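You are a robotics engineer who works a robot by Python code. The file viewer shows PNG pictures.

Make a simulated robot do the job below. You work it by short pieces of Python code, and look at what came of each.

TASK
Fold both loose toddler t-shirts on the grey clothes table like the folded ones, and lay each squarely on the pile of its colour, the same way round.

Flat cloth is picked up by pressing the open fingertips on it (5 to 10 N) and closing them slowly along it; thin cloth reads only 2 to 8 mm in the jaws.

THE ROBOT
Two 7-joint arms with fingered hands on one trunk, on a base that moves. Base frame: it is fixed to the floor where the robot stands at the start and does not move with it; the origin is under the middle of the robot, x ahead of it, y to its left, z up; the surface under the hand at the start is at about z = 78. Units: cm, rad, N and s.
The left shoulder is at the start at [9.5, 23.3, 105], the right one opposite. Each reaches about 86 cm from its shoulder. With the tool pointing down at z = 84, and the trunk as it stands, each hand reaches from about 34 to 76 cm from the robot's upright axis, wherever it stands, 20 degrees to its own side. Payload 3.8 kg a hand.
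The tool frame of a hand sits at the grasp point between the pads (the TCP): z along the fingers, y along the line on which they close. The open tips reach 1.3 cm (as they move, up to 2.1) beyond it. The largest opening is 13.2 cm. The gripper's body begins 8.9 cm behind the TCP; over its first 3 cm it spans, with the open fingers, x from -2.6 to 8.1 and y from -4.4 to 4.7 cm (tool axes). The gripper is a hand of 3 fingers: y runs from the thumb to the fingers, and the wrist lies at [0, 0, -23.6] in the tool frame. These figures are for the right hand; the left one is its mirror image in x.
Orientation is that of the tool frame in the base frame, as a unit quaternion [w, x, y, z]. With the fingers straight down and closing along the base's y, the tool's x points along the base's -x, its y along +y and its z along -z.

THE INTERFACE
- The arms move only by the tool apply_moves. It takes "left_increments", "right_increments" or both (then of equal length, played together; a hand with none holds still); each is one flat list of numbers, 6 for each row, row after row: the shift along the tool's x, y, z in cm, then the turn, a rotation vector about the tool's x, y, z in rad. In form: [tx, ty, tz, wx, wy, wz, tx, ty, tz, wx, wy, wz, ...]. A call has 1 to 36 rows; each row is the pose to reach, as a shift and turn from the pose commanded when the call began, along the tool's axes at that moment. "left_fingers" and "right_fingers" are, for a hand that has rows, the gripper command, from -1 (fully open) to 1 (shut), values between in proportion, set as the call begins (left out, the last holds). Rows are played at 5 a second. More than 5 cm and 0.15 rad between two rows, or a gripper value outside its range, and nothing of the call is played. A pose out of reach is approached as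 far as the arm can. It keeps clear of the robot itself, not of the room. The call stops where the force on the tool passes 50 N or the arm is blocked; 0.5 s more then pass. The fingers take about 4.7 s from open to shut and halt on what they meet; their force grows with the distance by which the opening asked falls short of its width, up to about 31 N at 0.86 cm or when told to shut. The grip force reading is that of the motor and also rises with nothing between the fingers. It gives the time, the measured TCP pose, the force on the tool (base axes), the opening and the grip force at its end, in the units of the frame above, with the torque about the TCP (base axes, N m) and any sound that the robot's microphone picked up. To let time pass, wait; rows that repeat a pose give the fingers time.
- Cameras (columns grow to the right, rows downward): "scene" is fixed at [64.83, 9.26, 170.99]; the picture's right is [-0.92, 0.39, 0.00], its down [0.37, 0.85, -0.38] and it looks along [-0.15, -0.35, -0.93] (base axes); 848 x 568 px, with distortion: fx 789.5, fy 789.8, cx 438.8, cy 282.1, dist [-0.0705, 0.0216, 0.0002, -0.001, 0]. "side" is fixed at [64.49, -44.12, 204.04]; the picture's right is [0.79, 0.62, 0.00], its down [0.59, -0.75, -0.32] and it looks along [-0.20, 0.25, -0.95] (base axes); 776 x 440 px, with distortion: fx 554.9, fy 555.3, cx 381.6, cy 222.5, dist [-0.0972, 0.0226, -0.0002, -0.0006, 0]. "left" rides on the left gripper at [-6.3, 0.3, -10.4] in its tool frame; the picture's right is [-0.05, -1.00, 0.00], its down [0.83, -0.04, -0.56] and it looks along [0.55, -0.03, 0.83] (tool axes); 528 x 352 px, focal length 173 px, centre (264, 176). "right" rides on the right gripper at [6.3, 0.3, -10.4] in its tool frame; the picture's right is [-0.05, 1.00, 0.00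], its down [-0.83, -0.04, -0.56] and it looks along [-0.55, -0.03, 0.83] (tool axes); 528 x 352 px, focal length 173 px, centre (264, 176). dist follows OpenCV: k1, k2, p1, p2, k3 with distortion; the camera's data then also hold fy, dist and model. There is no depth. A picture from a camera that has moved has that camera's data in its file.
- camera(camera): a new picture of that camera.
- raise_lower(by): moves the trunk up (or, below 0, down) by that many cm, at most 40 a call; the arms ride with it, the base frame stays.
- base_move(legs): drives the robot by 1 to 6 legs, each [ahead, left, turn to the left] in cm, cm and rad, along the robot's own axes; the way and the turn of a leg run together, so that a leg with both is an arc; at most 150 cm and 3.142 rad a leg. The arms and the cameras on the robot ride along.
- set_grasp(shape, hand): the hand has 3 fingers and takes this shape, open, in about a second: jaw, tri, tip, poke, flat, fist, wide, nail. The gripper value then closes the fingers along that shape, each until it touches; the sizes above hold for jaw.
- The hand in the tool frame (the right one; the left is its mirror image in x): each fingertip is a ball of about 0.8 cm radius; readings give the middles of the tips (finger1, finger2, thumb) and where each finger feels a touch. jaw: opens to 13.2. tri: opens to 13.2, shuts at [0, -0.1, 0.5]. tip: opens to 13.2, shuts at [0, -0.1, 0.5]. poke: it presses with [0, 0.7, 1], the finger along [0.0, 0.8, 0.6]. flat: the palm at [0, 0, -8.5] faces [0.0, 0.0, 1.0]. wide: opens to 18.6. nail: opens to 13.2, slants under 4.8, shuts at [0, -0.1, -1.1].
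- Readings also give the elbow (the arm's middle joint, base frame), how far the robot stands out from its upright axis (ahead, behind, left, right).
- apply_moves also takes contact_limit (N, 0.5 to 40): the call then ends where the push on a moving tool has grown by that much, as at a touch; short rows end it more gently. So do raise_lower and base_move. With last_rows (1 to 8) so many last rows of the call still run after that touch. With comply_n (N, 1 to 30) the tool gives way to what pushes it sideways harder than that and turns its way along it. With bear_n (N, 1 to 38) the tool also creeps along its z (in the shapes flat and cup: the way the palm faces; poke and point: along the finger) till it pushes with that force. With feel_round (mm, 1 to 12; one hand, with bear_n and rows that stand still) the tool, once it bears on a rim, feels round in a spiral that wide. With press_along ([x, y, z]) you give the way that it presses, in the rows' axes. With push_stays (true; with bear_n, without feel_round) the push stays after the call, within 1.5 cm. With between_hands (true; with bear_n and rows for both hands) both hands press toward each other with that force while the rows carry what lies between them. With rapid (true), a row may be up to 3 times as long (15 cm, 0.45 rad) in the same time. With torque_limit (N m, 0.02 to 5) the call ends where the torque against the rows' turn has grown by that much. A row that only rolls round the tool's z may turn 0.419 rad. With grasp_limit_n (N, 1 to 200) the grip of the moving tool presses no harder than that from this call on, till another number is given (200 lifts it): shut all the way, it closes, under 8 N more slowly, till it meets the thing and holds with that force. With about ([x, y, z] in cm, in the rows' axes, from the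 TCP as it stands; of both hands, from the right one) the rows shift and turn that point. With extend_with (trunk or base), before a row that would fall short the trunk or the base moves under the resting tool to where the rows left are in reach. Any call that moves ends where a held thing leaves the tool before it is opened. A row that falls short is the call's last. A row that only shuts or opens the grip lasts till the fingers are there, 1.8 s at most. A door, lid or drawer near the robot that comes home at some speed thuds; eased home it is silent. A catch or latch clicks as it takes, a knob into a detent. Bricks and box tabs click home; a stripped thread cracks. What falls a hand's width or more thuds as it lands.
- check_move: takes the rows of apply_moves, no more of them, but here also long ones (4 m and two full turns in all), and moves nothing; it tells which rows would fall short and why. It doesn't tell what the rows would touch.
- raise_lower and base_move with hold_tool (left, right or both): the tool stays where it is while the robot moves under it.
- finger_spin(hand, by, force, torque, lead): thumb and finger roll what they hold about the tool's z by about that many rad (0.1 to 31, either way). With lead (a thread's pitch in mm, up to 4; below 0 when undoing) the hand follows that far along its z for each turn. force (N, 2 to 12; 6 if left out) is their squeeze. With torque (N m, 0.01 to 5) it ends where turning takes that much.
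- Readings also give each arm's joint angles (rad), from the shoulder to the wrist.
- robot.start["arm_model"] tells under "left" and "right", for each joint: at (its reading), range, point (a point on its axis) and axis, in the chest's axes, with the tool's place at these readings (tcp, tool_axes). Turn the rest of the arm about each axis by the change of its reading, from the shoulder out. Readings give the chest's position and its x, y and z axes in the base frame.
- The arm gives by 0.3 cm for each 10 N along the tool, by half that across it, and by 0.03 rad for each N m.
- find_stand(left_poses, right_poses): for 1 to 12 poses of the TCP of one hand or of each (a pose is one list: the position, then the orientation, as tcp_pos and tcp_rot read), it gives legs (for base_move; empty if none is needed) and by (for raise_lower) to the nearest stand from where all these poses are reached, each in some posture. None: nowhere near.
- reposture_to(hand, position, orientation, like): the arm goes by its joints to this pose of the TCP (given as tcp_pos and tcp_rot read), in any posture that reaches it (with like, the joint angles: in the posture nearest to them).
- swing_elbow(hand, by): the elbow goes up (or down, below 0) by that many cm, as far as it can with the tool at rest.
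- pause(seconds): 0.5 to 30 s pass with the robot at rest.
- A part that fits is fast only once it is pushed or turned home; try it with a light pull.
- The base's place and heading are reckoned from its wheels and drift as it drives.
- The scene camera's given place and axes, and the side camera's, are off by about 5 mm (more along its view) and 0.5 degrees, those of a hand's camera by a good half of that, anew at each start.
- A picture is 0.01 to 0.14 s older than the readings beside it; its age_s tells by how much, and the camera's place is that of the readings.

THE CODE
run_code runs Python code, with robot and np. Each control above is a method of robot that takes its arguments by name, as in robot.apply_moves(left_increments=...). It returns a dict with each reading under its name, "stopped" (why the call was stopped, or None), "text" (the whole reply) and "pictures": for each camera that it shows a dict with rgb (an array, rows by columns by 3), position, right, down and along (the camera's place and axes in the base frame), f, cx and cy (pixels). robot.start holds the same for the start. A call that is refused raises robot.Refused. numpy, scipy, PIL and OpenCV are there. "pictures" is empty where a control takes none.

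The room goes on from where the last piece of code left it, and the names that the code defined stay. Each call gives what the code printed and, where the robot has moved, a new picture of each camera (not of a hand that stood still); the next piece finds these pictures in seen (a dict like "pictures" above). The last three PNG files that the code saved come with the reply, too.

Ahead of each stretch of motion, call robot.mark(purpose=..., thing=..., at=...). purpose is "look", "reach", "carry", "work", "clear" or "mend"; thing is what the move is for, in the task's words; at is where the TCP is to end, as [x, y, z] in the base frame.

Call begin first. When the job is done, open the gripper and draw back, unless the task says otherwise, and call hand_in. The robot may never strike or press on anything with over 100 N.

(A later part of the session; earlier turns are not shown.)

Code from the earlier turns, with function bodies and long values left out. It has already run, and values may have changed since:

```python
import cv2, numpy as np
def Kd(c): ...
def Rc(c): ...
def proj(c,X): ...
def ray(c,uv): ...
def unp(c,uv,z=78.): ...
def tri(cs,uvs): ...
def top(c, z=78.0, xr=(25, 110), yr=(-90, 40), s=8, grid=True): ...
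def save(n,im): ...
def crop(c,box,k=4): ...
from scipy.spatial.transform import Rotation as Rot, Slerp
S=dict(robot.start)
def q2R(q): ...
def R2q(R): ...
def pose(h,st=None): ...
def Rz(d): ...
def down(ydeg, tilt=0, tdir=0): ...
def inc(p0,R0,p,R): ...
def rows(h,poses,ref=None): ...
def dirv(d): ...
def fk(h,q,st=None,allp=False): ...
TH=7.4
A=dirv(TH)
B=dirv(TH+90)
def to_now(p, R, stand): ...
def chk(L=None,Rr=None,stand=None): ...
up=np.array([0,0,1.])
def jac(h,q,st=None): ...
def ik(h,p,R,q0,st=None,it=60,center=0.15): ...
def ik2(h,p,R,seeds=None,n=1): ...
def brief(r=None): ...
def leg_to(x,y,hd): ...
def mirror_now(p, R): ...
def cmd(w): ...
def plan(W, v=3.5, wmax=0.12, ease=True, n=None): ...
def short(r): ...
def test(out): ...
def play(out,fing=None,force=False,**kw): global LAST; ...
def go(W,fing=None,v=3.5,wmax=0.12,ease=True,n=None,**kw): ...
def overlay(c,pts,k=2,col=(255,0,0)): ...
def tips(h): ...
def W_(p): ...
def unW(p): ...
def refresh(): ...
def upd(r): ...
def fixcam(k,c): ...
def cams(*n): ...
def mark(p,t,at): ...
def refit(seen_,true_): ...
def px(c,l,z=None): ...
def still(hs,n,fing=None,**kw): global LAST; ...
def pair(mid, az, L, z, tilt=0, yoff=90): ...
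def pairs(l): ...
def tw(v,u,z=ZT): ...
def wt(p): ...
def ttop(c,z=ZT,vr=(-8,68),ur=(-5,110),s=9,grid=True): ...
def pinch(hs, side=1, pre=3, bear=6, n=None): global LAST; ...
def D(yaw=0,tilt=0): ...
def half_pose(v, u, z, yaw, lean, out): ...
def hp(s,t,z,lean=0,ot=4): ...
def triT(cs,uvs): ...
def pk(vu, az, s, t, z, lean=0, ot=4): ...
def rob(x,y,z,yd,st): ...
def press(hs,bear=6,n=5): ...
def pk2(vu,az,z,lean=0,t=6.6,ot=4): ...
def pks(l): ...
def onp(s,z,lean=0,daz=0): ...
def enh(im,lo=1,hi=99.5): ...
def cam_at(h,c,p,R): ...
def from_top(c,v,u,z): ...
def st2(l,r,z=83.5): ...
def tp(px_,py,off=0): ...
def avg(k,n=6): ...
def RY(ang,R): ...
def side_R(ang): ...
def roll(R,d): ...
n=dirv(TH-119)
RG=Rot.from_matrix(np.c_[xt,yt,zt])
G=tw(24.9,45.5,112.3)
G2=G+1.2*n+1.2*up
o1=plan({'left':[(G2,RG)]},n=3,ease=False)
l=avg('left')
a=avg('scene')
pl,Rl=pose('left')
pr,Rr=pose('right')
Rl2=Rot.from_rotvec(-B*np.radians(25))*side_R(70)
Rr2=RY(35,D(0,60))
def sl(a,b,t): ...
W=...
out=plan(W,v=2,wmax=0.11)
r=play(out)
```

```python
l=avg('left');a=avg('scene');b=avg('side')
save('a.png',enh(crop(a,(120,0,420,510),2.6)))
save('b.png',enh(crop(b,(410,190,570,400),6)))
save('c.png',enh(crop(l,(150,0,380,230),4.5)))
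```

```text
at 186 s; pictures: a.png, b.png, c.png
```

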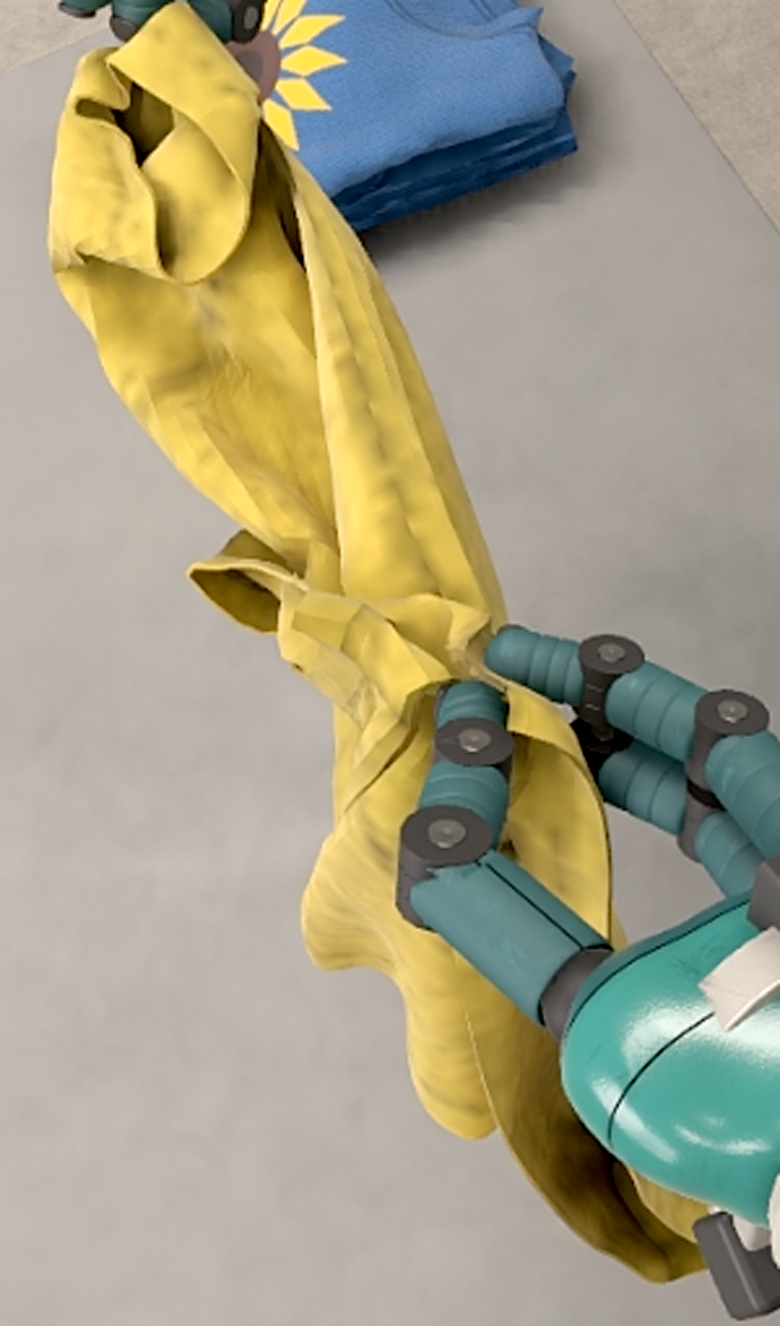

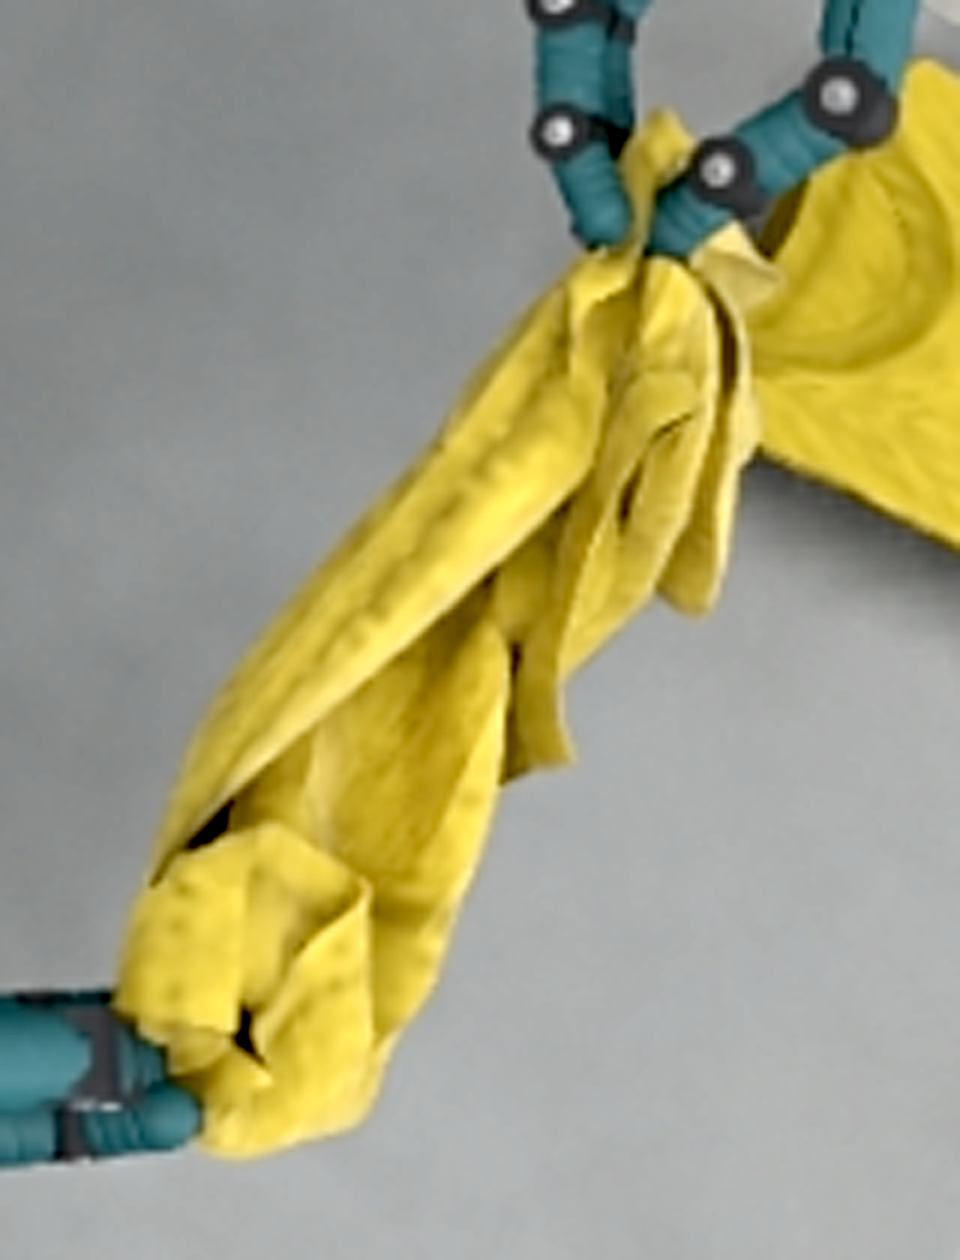

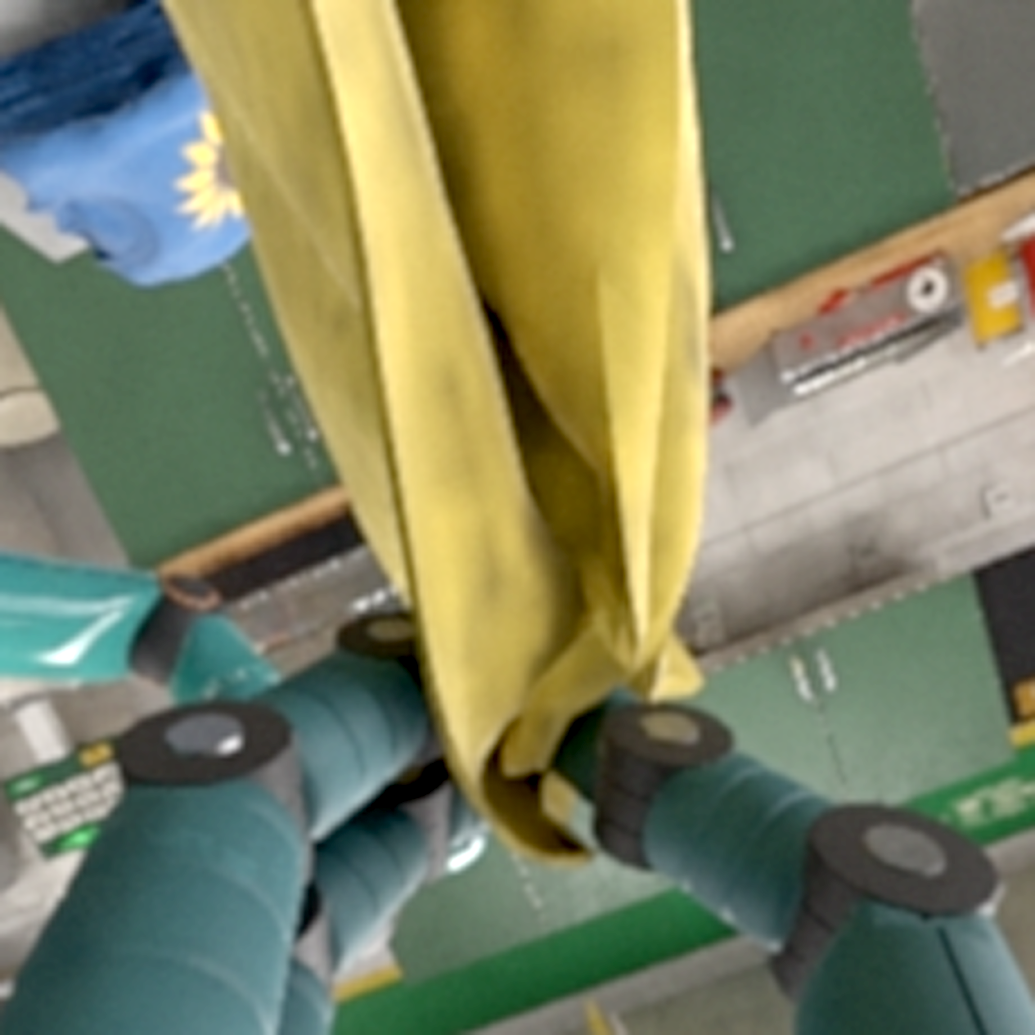

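```python
def pr_(lv,lu,az,z,zr=None,L=24.3):
    p=tw(lv,lu,z);q=p+L*dirv(TH+az);q[2]=zr or z;return p,q
seq=[((19,47,-52,120),sl(Rl2,D(30,15),0.5),RY(30,D(0,55))),
     ((13,58,-18,112),D(35,10),RY(20,D(0,45))),
     ((15.5,47,-16,101),D(40,5),RY(20,D(0,38))),
     ((18,36,-15,90),D(42,0),RY(20,D(0,32))),
     ((19.5,29,-15,81.5,84),D(45,0),RY(20,D(0,28)))]
W={'left':[(pr_(*s)[0],a_) for s,a_,b_ in seq],'right':[(pr_(*s)[1],b_) for s,a_,b_ in seq]}
out=plan(W,v=3,wmax=0.11);print(len(out['left']),np.array([np.linalg.norm(a[0]-b[0]) for a,b in zip(out['left'],out['right'])]),test(out))
```

```text
31 [24.3  24.18 24.19 24.32 24.49 24.59 24.54 24.26 23.86 23.56 23.43 23.49 23.71 24.   24.26 24.41 24.46 24.43 24.37 24.32 24.3  24.3  24.3  24.3  24.3  24.3
 24.3  24.32 24.36 24.4  24.43] {}
at 186 s; pictures: scene, side
```

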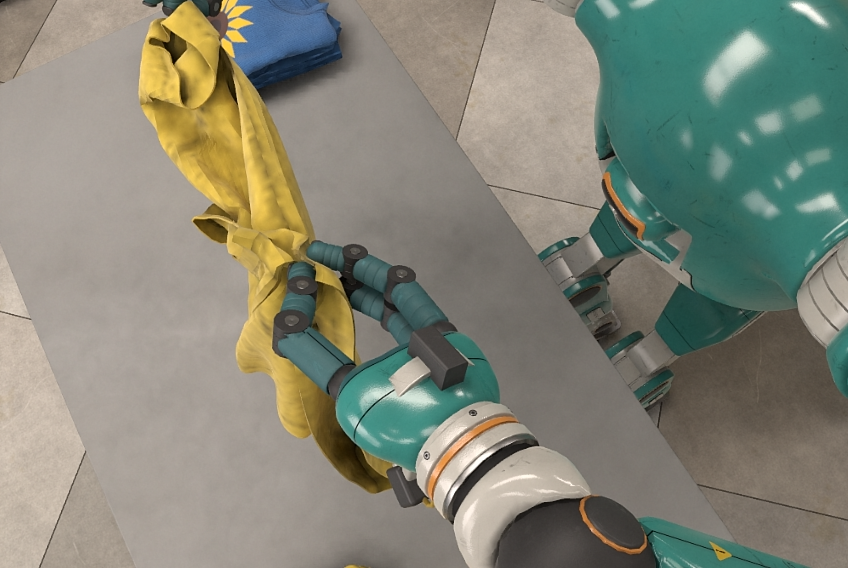

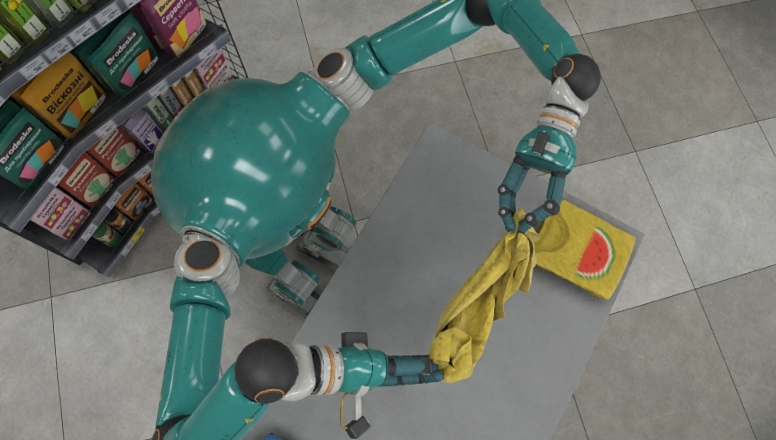

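```python
def armgap(out,step=3):
    qs={h:np.array(S[h+'_joint angles']) for h in('left','right')};res=[]
    N=len(next(iter(out.values())))
    for i in list(range(0,N,step))+[N-1]:
        P_={}
        for h in('left','right'):
            if h in out: qs[h]=ik(h,*out[h][i],qs[h],it=25,center=0.05)[0]
            pos,Rt,pts,_=fk(h,qs[h],allp=True)
            ch=[pts[1],pts[3],pts[5],pos-9*Rt[:,2]]
            P_[h]=np.vstack([np.linspace(ch[k],ch[k+1],12) for k in range(3)])
        res.append(np.linalg.norm(P_['left'][:,None]-P_['right'][None],axis=2).min())
    return np.array(res)
g=armgap(out);print(g)
if g.min()>13.5:
    mark('mend','yellow t-shirt',W['left'][-1][0])
    r=play(out);brief(r)
```

```text
[37.36 34.63 31.24 25.77 19.62 15.2  15.22 15.35 15.63 16.09 16.49 16.49]
left [54.51 -7.39 81.43] F [0.5, -0.3, 0.1] w 0.0 g 31.5 q [ 2.18  1.09 -1.59  2.06 -1.44  1.32  2.2 ]
right [ 78.56 -10.72  83.94] F [-1.1, 1.1, -1.3] w 0.0 g 31.0 q [ 1.93  0.54 -1.11  1.26  1.08 -1.34 -2.35]
base [11.91, -23.69, 0.13] t 192.7
at 193 s; pictures: scene, right, left, side
```

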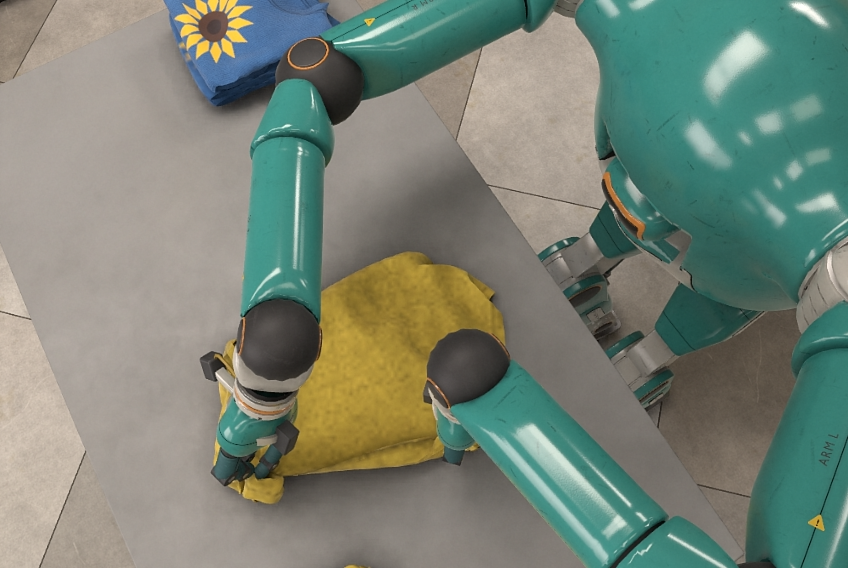

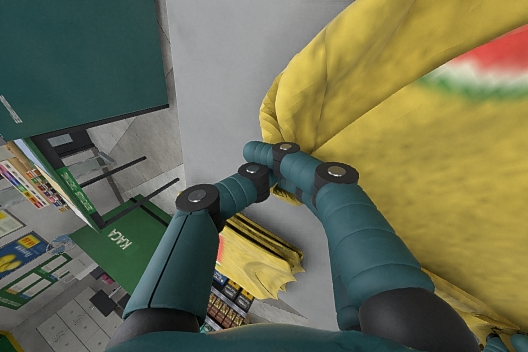

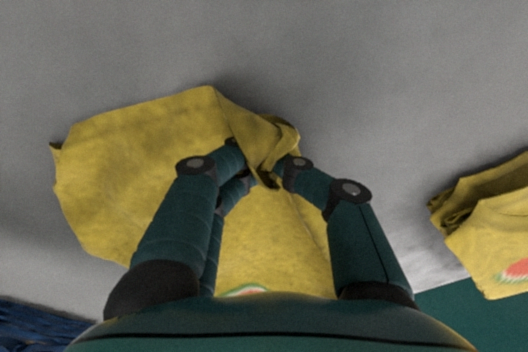

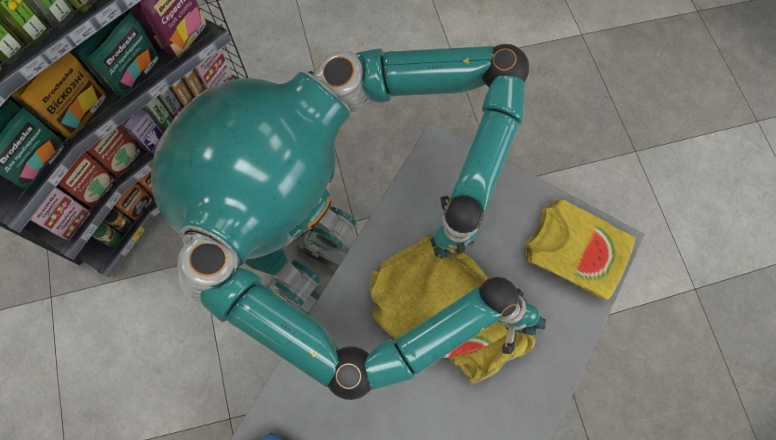

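```python
mark('clear','yellow t-shirt',tw(14,22,93))
r=still(['left','right'],6,{'left':4,'right':4})
pl,Rl=pose('left');pr,Rr=pose('right')
W={'left':[(pl+6*up+1*B,D(40)),(tw(14,20,94),D(10))],'right':[(pr+6*up-1*A,RY(15,D(0,25))),(tw(17,64,95),D(0))]}
out=plan(W,v=4);print(test(out),armgap(out))
r=play(out);brief(r)
a=avg('scene');b=avg('side');C=cams('left','right')
ky=dict(vr=(0,56),ur=(18,68),s=16)
save('a.png',np.hstack([ttop(a,79,**ky),ttop(b,79,**ky)]))
```

```text
{} [16.51 16.45 18.46 23.34 31.91 42.57 44.1 ]
left [47.92  0.86 94.08] F [0.5, -0.1, 0.3] w 4.1 g 0.1 q [ 2.33  1.48 -1.4   2.25 -1.15  1.58  1.46]
right [ 56.6  -42.42  95.09] F [0.4, -0.3, 0.2] w 4.01 g 0.1 q [ 1.91  1.49 -0.9   2.12  1.92 -1.81 -1.99]
base [11.91, -23.69, 0.13] t 198.7
at 199 s; pictures: scene, right, left, side, a.png
```

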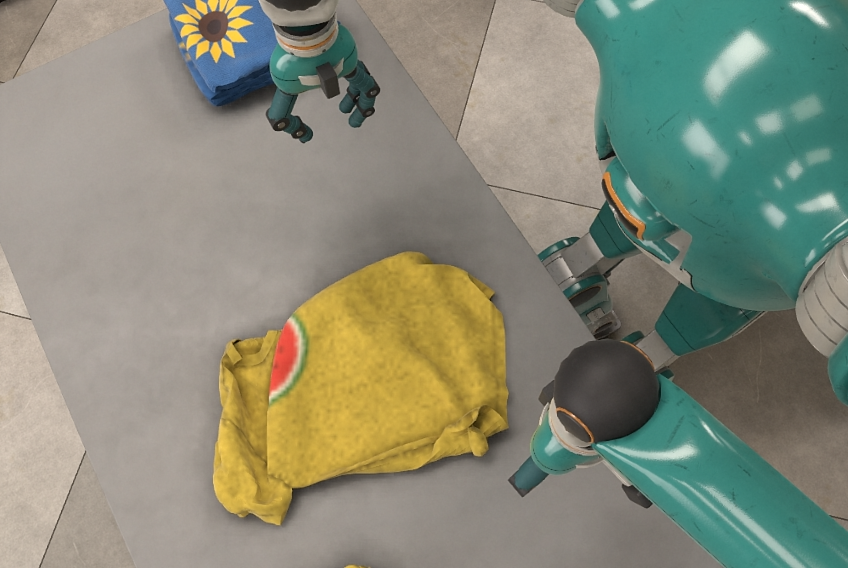

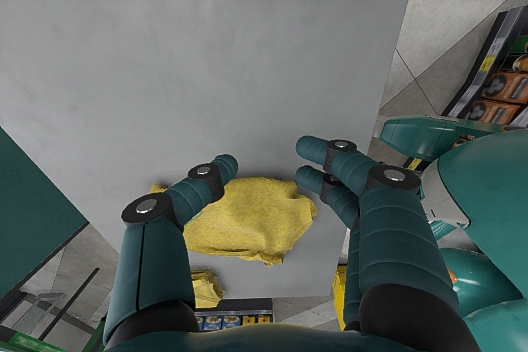

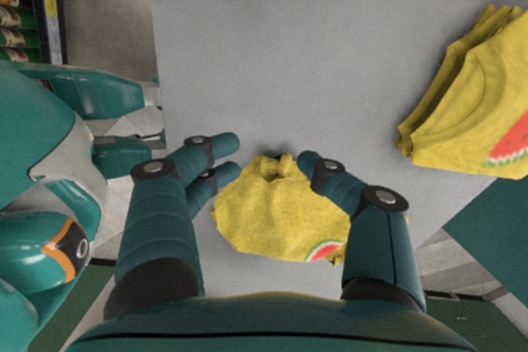

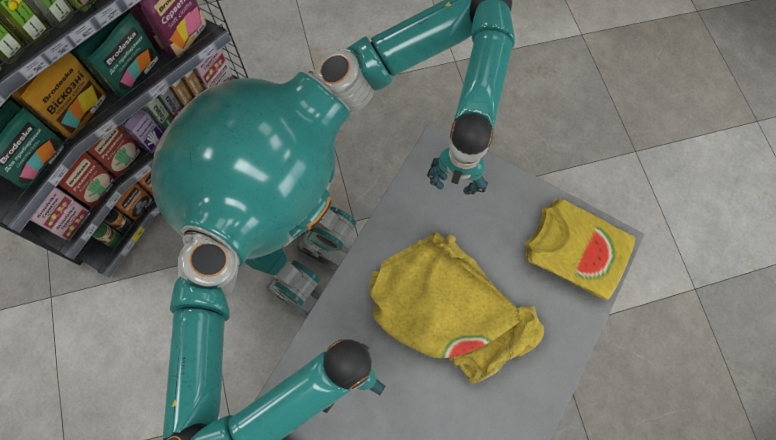

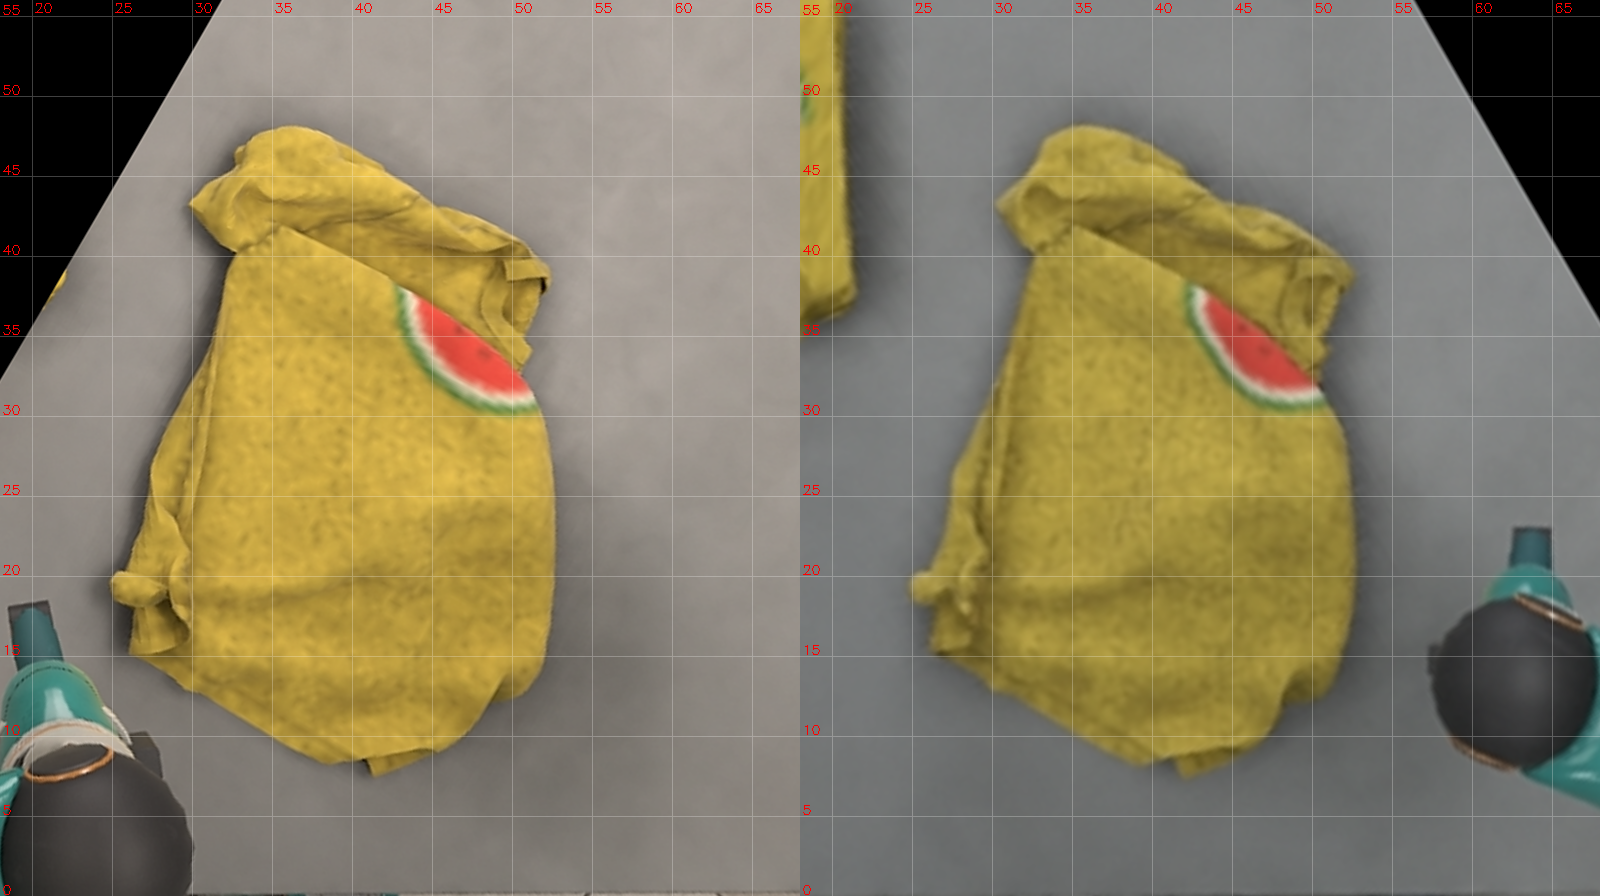

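```python
k6=dict(vr=(5,27),ur=(22,54),s=36)
save('a.png',enh(ttop(a,79,**k6)))
k7=dict(vr=(29,51),ur=(27,57),s=36)
save('b.png',enh(ttop(a,79.5,**k7)))
save('c.png',np.vstack([enh(crop(avg('left'),(200,130,360,240),7)),enh(crop(avg('right'),(170,160,330,275),7))]))
```

```text
at 199 s; pictures: a.png, b.png, c.png
```

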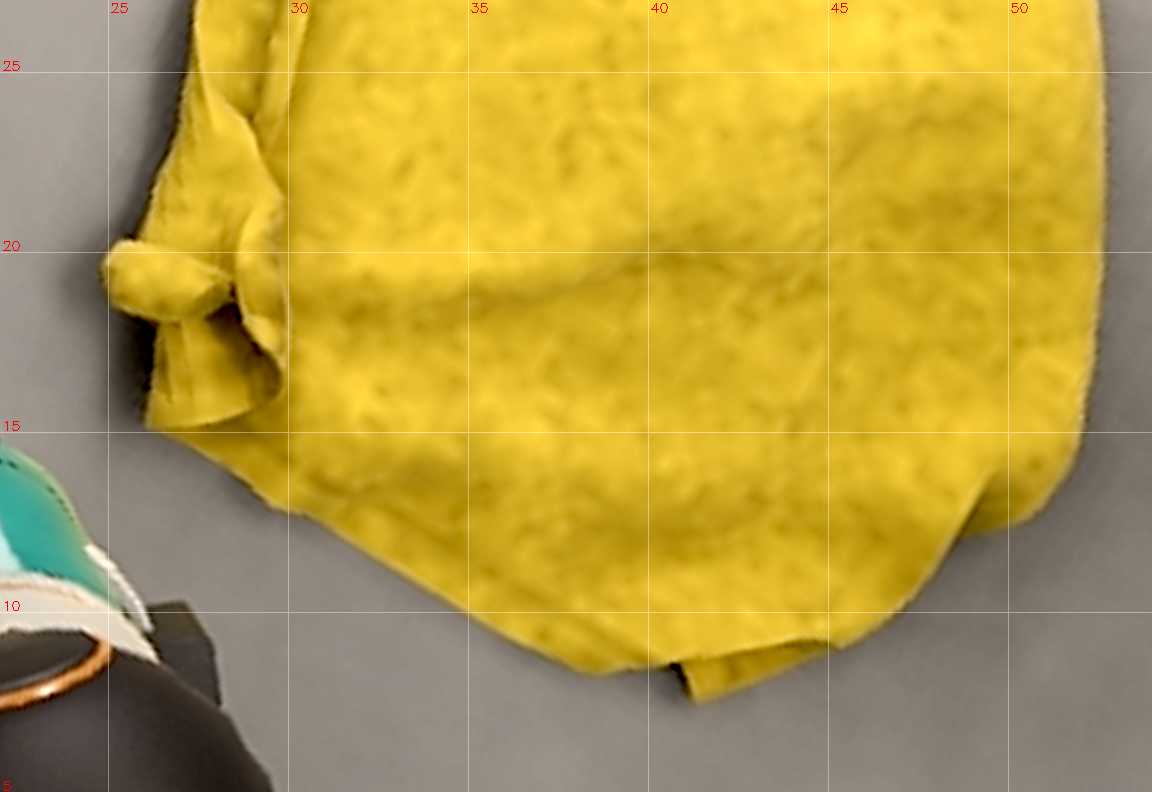

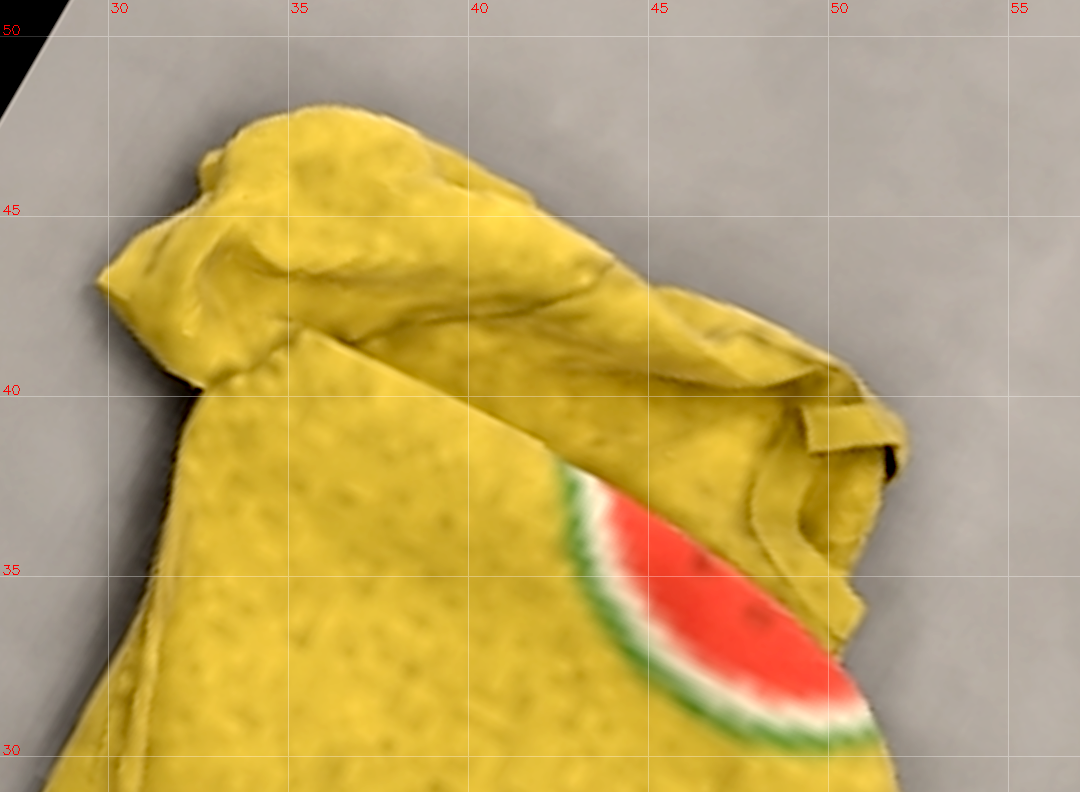

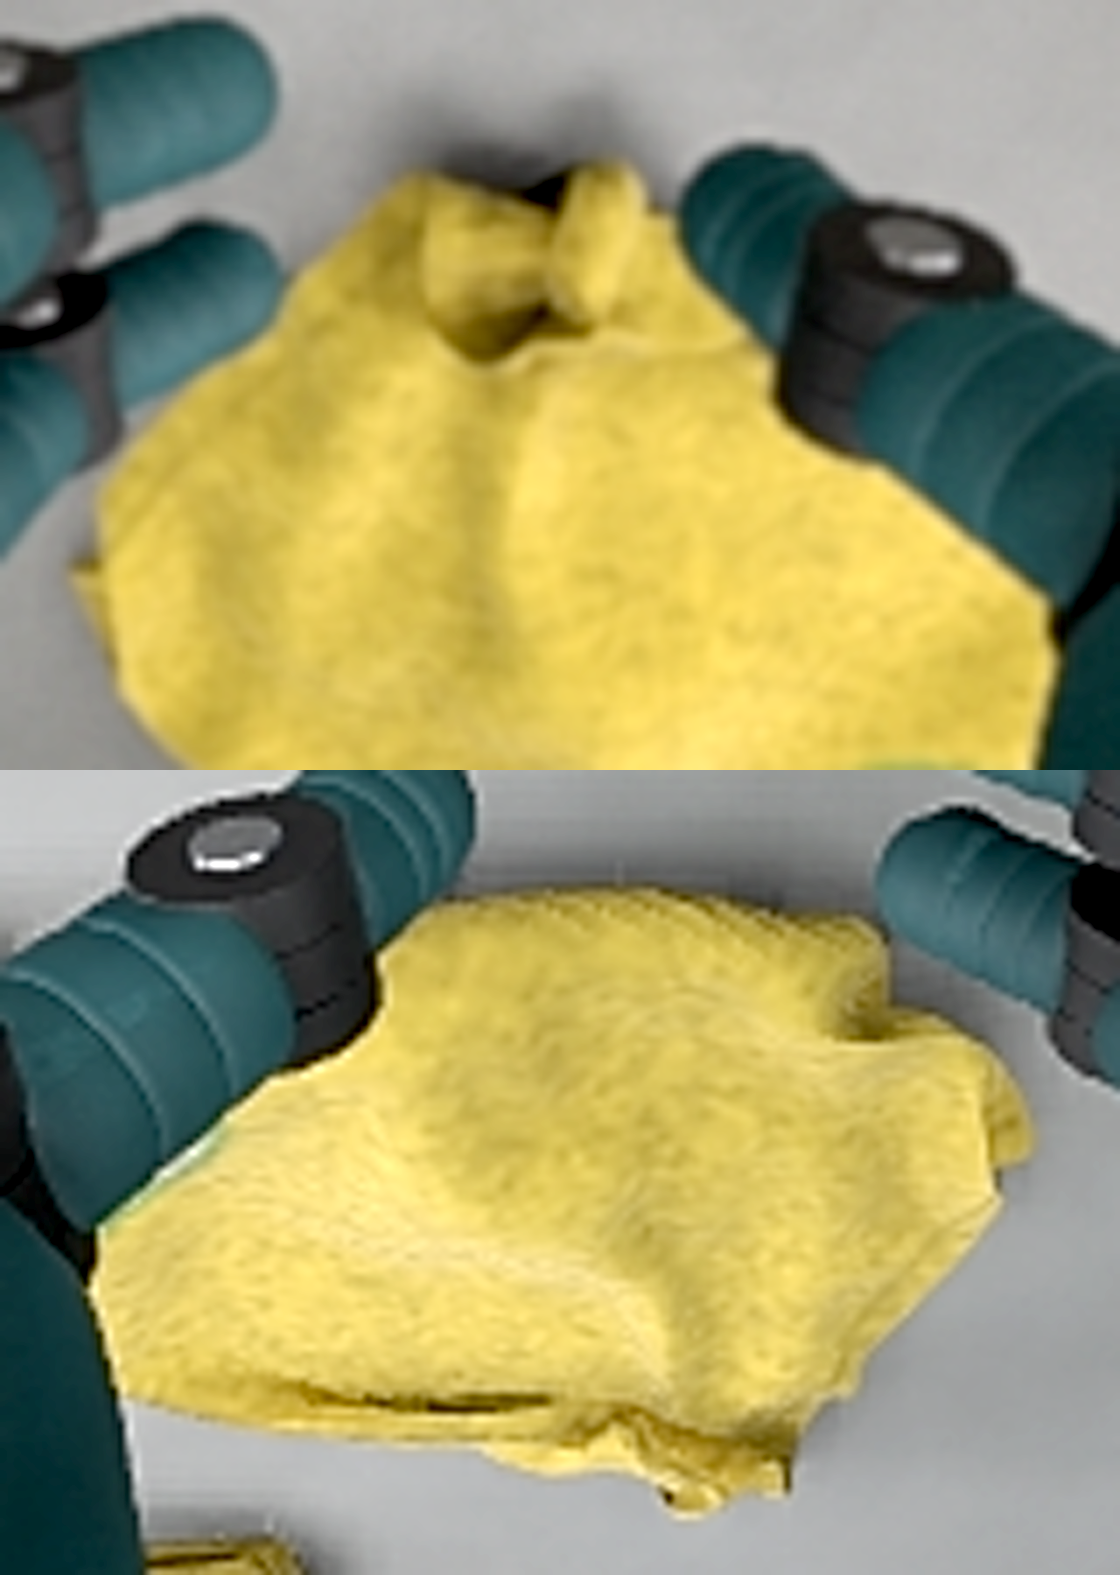

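```python
RS=down(TH+68)
gS=tw(39.7,47.0,86)
mark('reach','yellow t-shirt',gS-6*up)
out=plan({'right':[(tw(30,55,92),down(TH+125)),(gS,RS)],'left':[(tw(13.5,23,92),D(28)),(tw(13,26,91),D(50))]},v=3.5,wmax=0.135);print(test(out),armgap(out))
r=play(out,{'right':4.5,'left':4.5});brief(r)
rr=avg('right');l=avg('left')
k7=dict(vr=(31,49),ur=(36,56),s=36)
save('a.png',np.hstack([enh(ttop(rr,79.3,**k7)),enh(ttop(a,79.3,**k7))]))
save('b.png',enh(crop(rr,(150,60,400,260),4)))
save('c.png',enh(crop(l,(150,90,400,290),4)))
```

```text
{} [43.51 39.94 37.   35.1  34.16 33.29 33.07]
left [47.64 -5.29 90.99] F [0.4, 0.1, 0.2] w 4.46 g 0.1 q [ 2.37  1.28 -1.48  2.28 -1.2   1.45  2.35]
right [ 76.91 -22.55  86.01] F [0.4, -0.2, 0.0] w 4.45 g 0.1 q [ 2.07  0.63 -1.22  0.97  1.55 -1.68 -0.39]
base [11.91, -23.69, 0.13] t 202.5
at 203 s; pictures: scene, right, left, side, a.png, b.png, c.png
```

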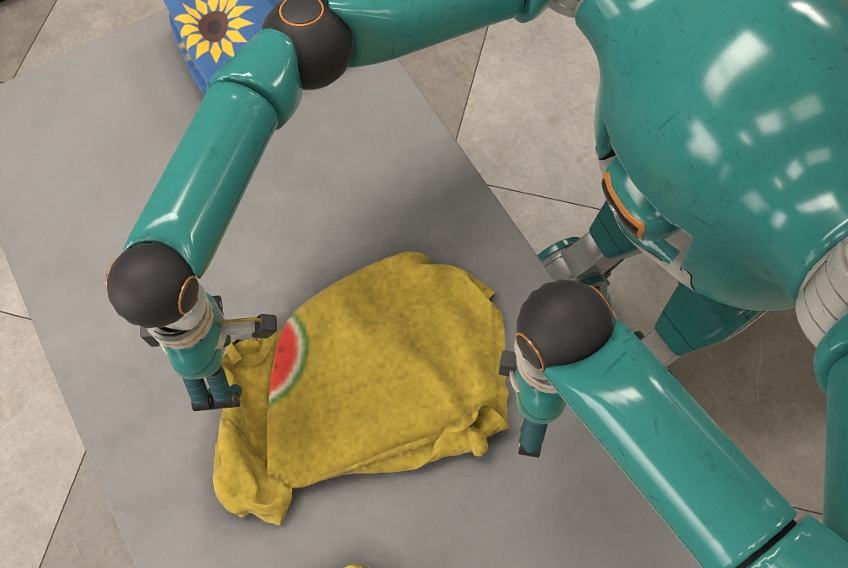

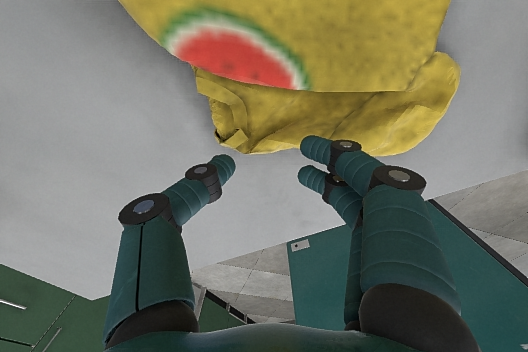

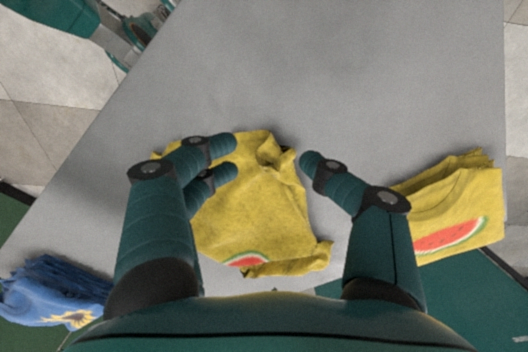

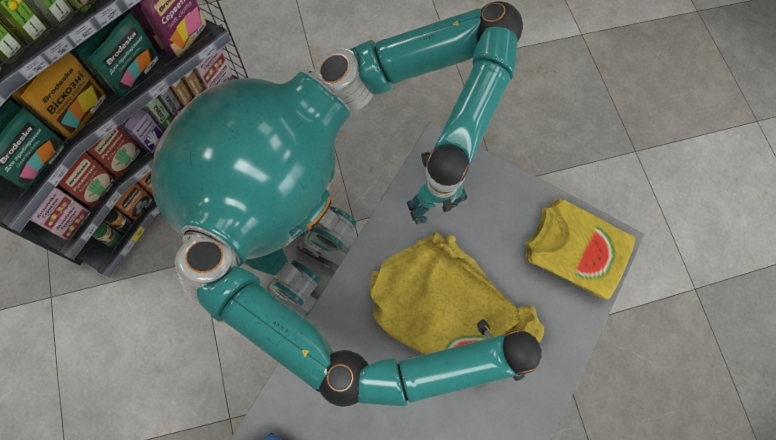

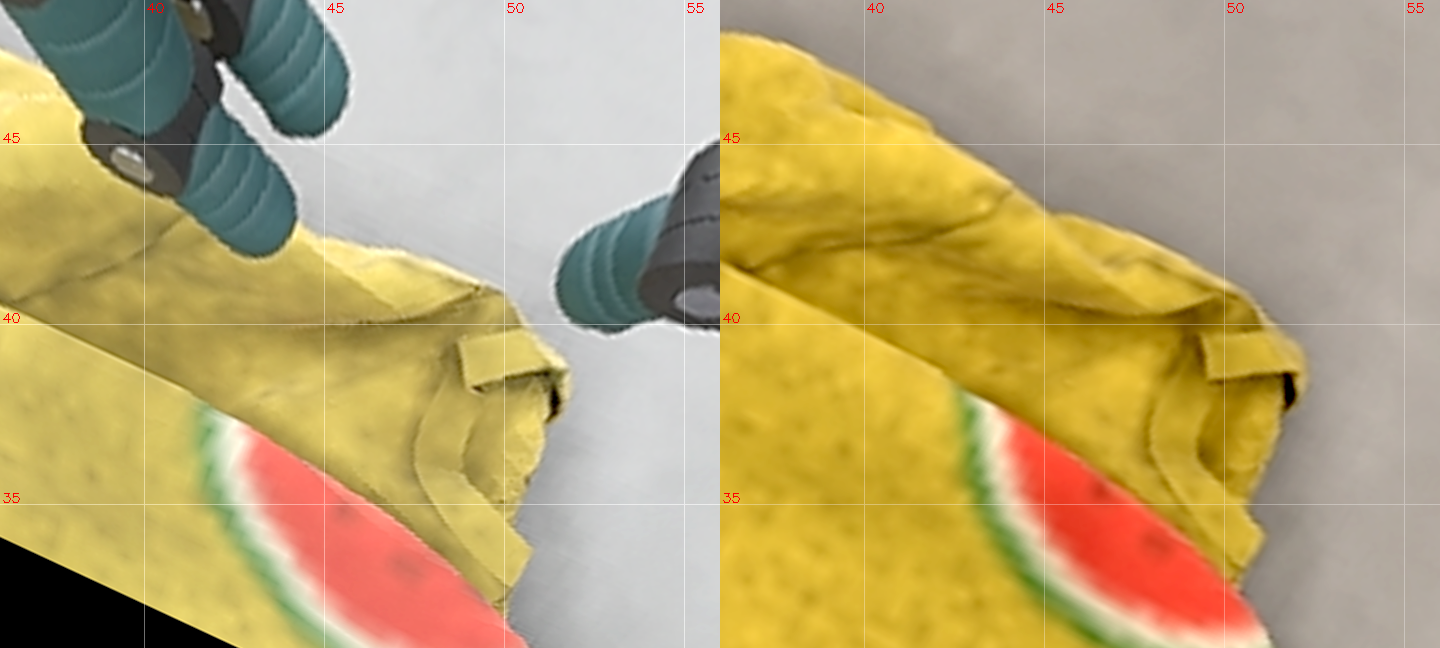

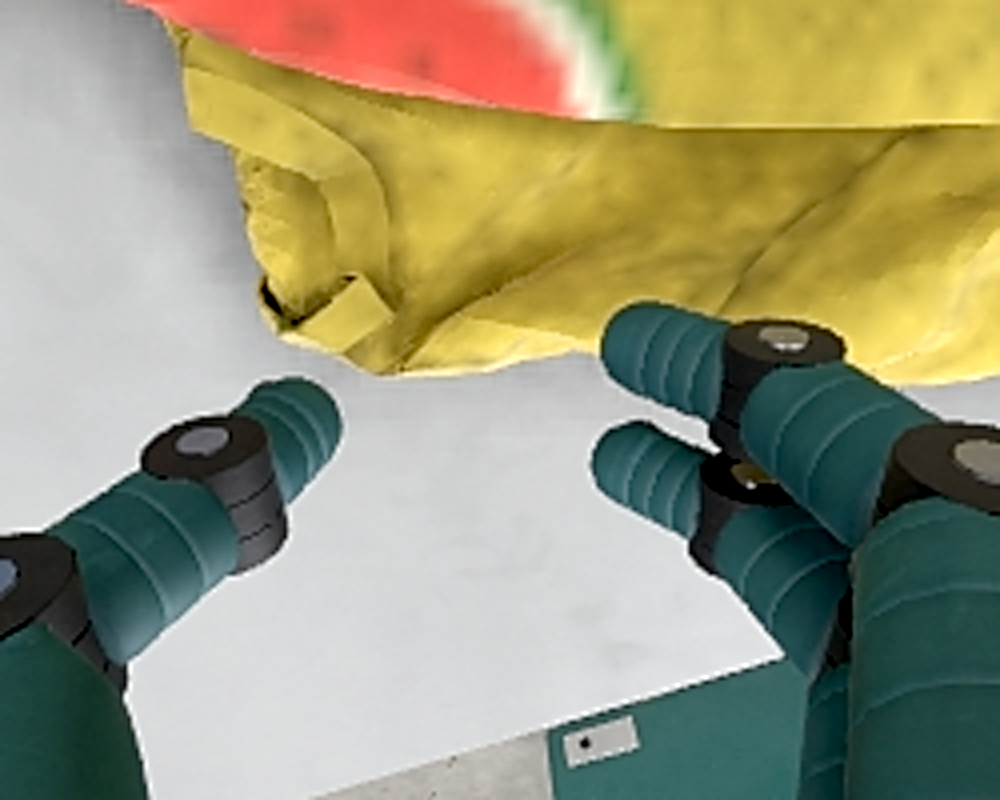

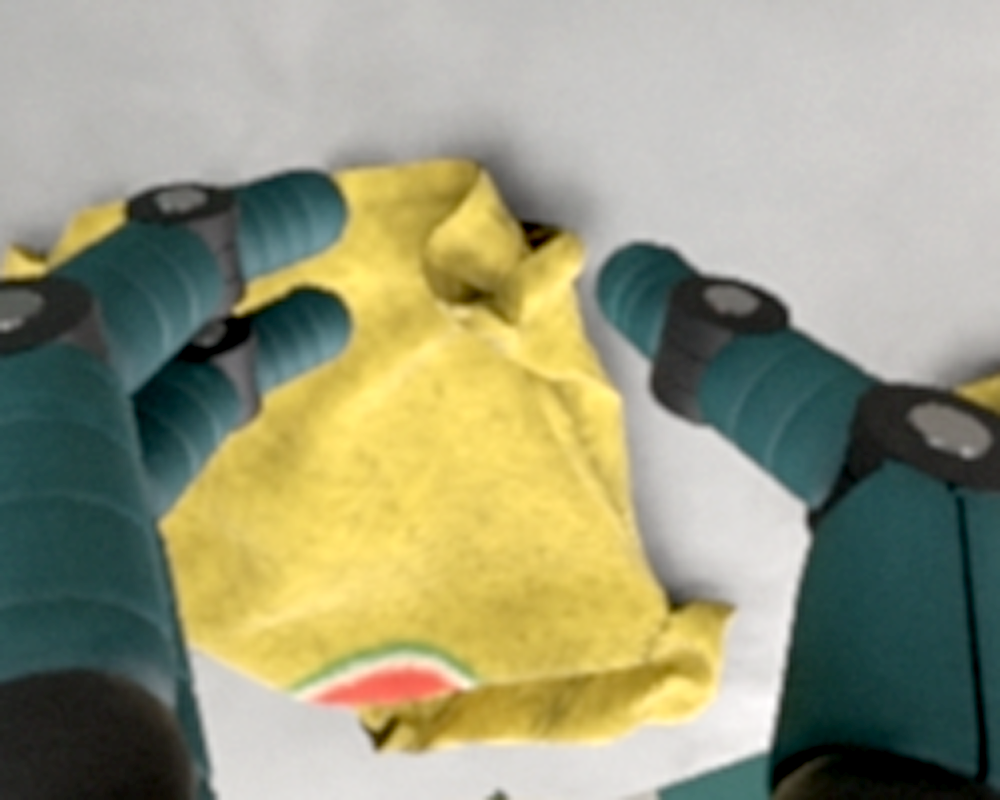

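```python
g=tw(39.8,47.1,80.6)
r=go({'right':[(g,RS)]},v=2)
r=press(['right'],6,5);brief(r)
r=pinch(['right'],0,pre=0);brief(r);print(S['right_fingertips'])
mark('work','yellow t-shirt',tw(45,54,90))
r=go({'right':[(tw(40.5,48,84),RS),(tw(44,53,90),down(TH+64,12,TH-20))]},v=2);brief(r)
a=avg('scene');b=avg('side')
ky=dict(vr=(0,56),ur=(18,68),s=16)
save('a.png',np.hstack([ttop(a,79,**ky),ttop(b,79,**ky)]))
```

```text
left [47.62 -5.27 91.  ] F [0.5, -0.1, -0.1] w 4.46 g 0.0 q [ 2.37  1.28 -1.48  2.28 -1.2   1.45  2.35]
right [ 76.93 -22.64  79.5 ] F [0.0, -0.8, 5.4] w 4.52 g 0.0 q [ 1.98  0.61 -1.26  0.97  1.52 -1.57 -0.4 ]
base [11.91, -23.69, 0.13] t 206.2
left [47.62 -5.27 91.01] F [0.5, 0.0, -0.2] w 4.46 g 0.1 q [ 2.37  1.28 -1.48  2.28 -1.2   1.45  2.35]
right [ 76.93 -22.61  79.38] F [0.9, 0.4, 6.1] w 0.0 g 31.2 q [ 1.97  0.61 -1.26  0.98  1.52 -1.57 -0.39]
base [11.91, -23.69, 0.13] t 211.0
[[1.27, 0.14, 0.47], [-1.22, 0.22, 0.47], [0.01, -1.05, 0.29]]
left [47.65 -5.26 91.  ] F [0.5, -0.1, 0.1] w 4.46 g 0.2 q [ 2.37  1.28 -1.48  2.28 -1.2   1.45  2.35]
right [ 81.96 -28.05  89.76] F [-0.4, 0.3, -0.3] w 0.0 g 31.3 q [ 2.1   0.75 -1.23  1.04  1.42 -1.63 -0.37]
base [11.91, -23.69, 0.13] t 213.2
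at 214 s; pictures: scene, right, side, a.png
```

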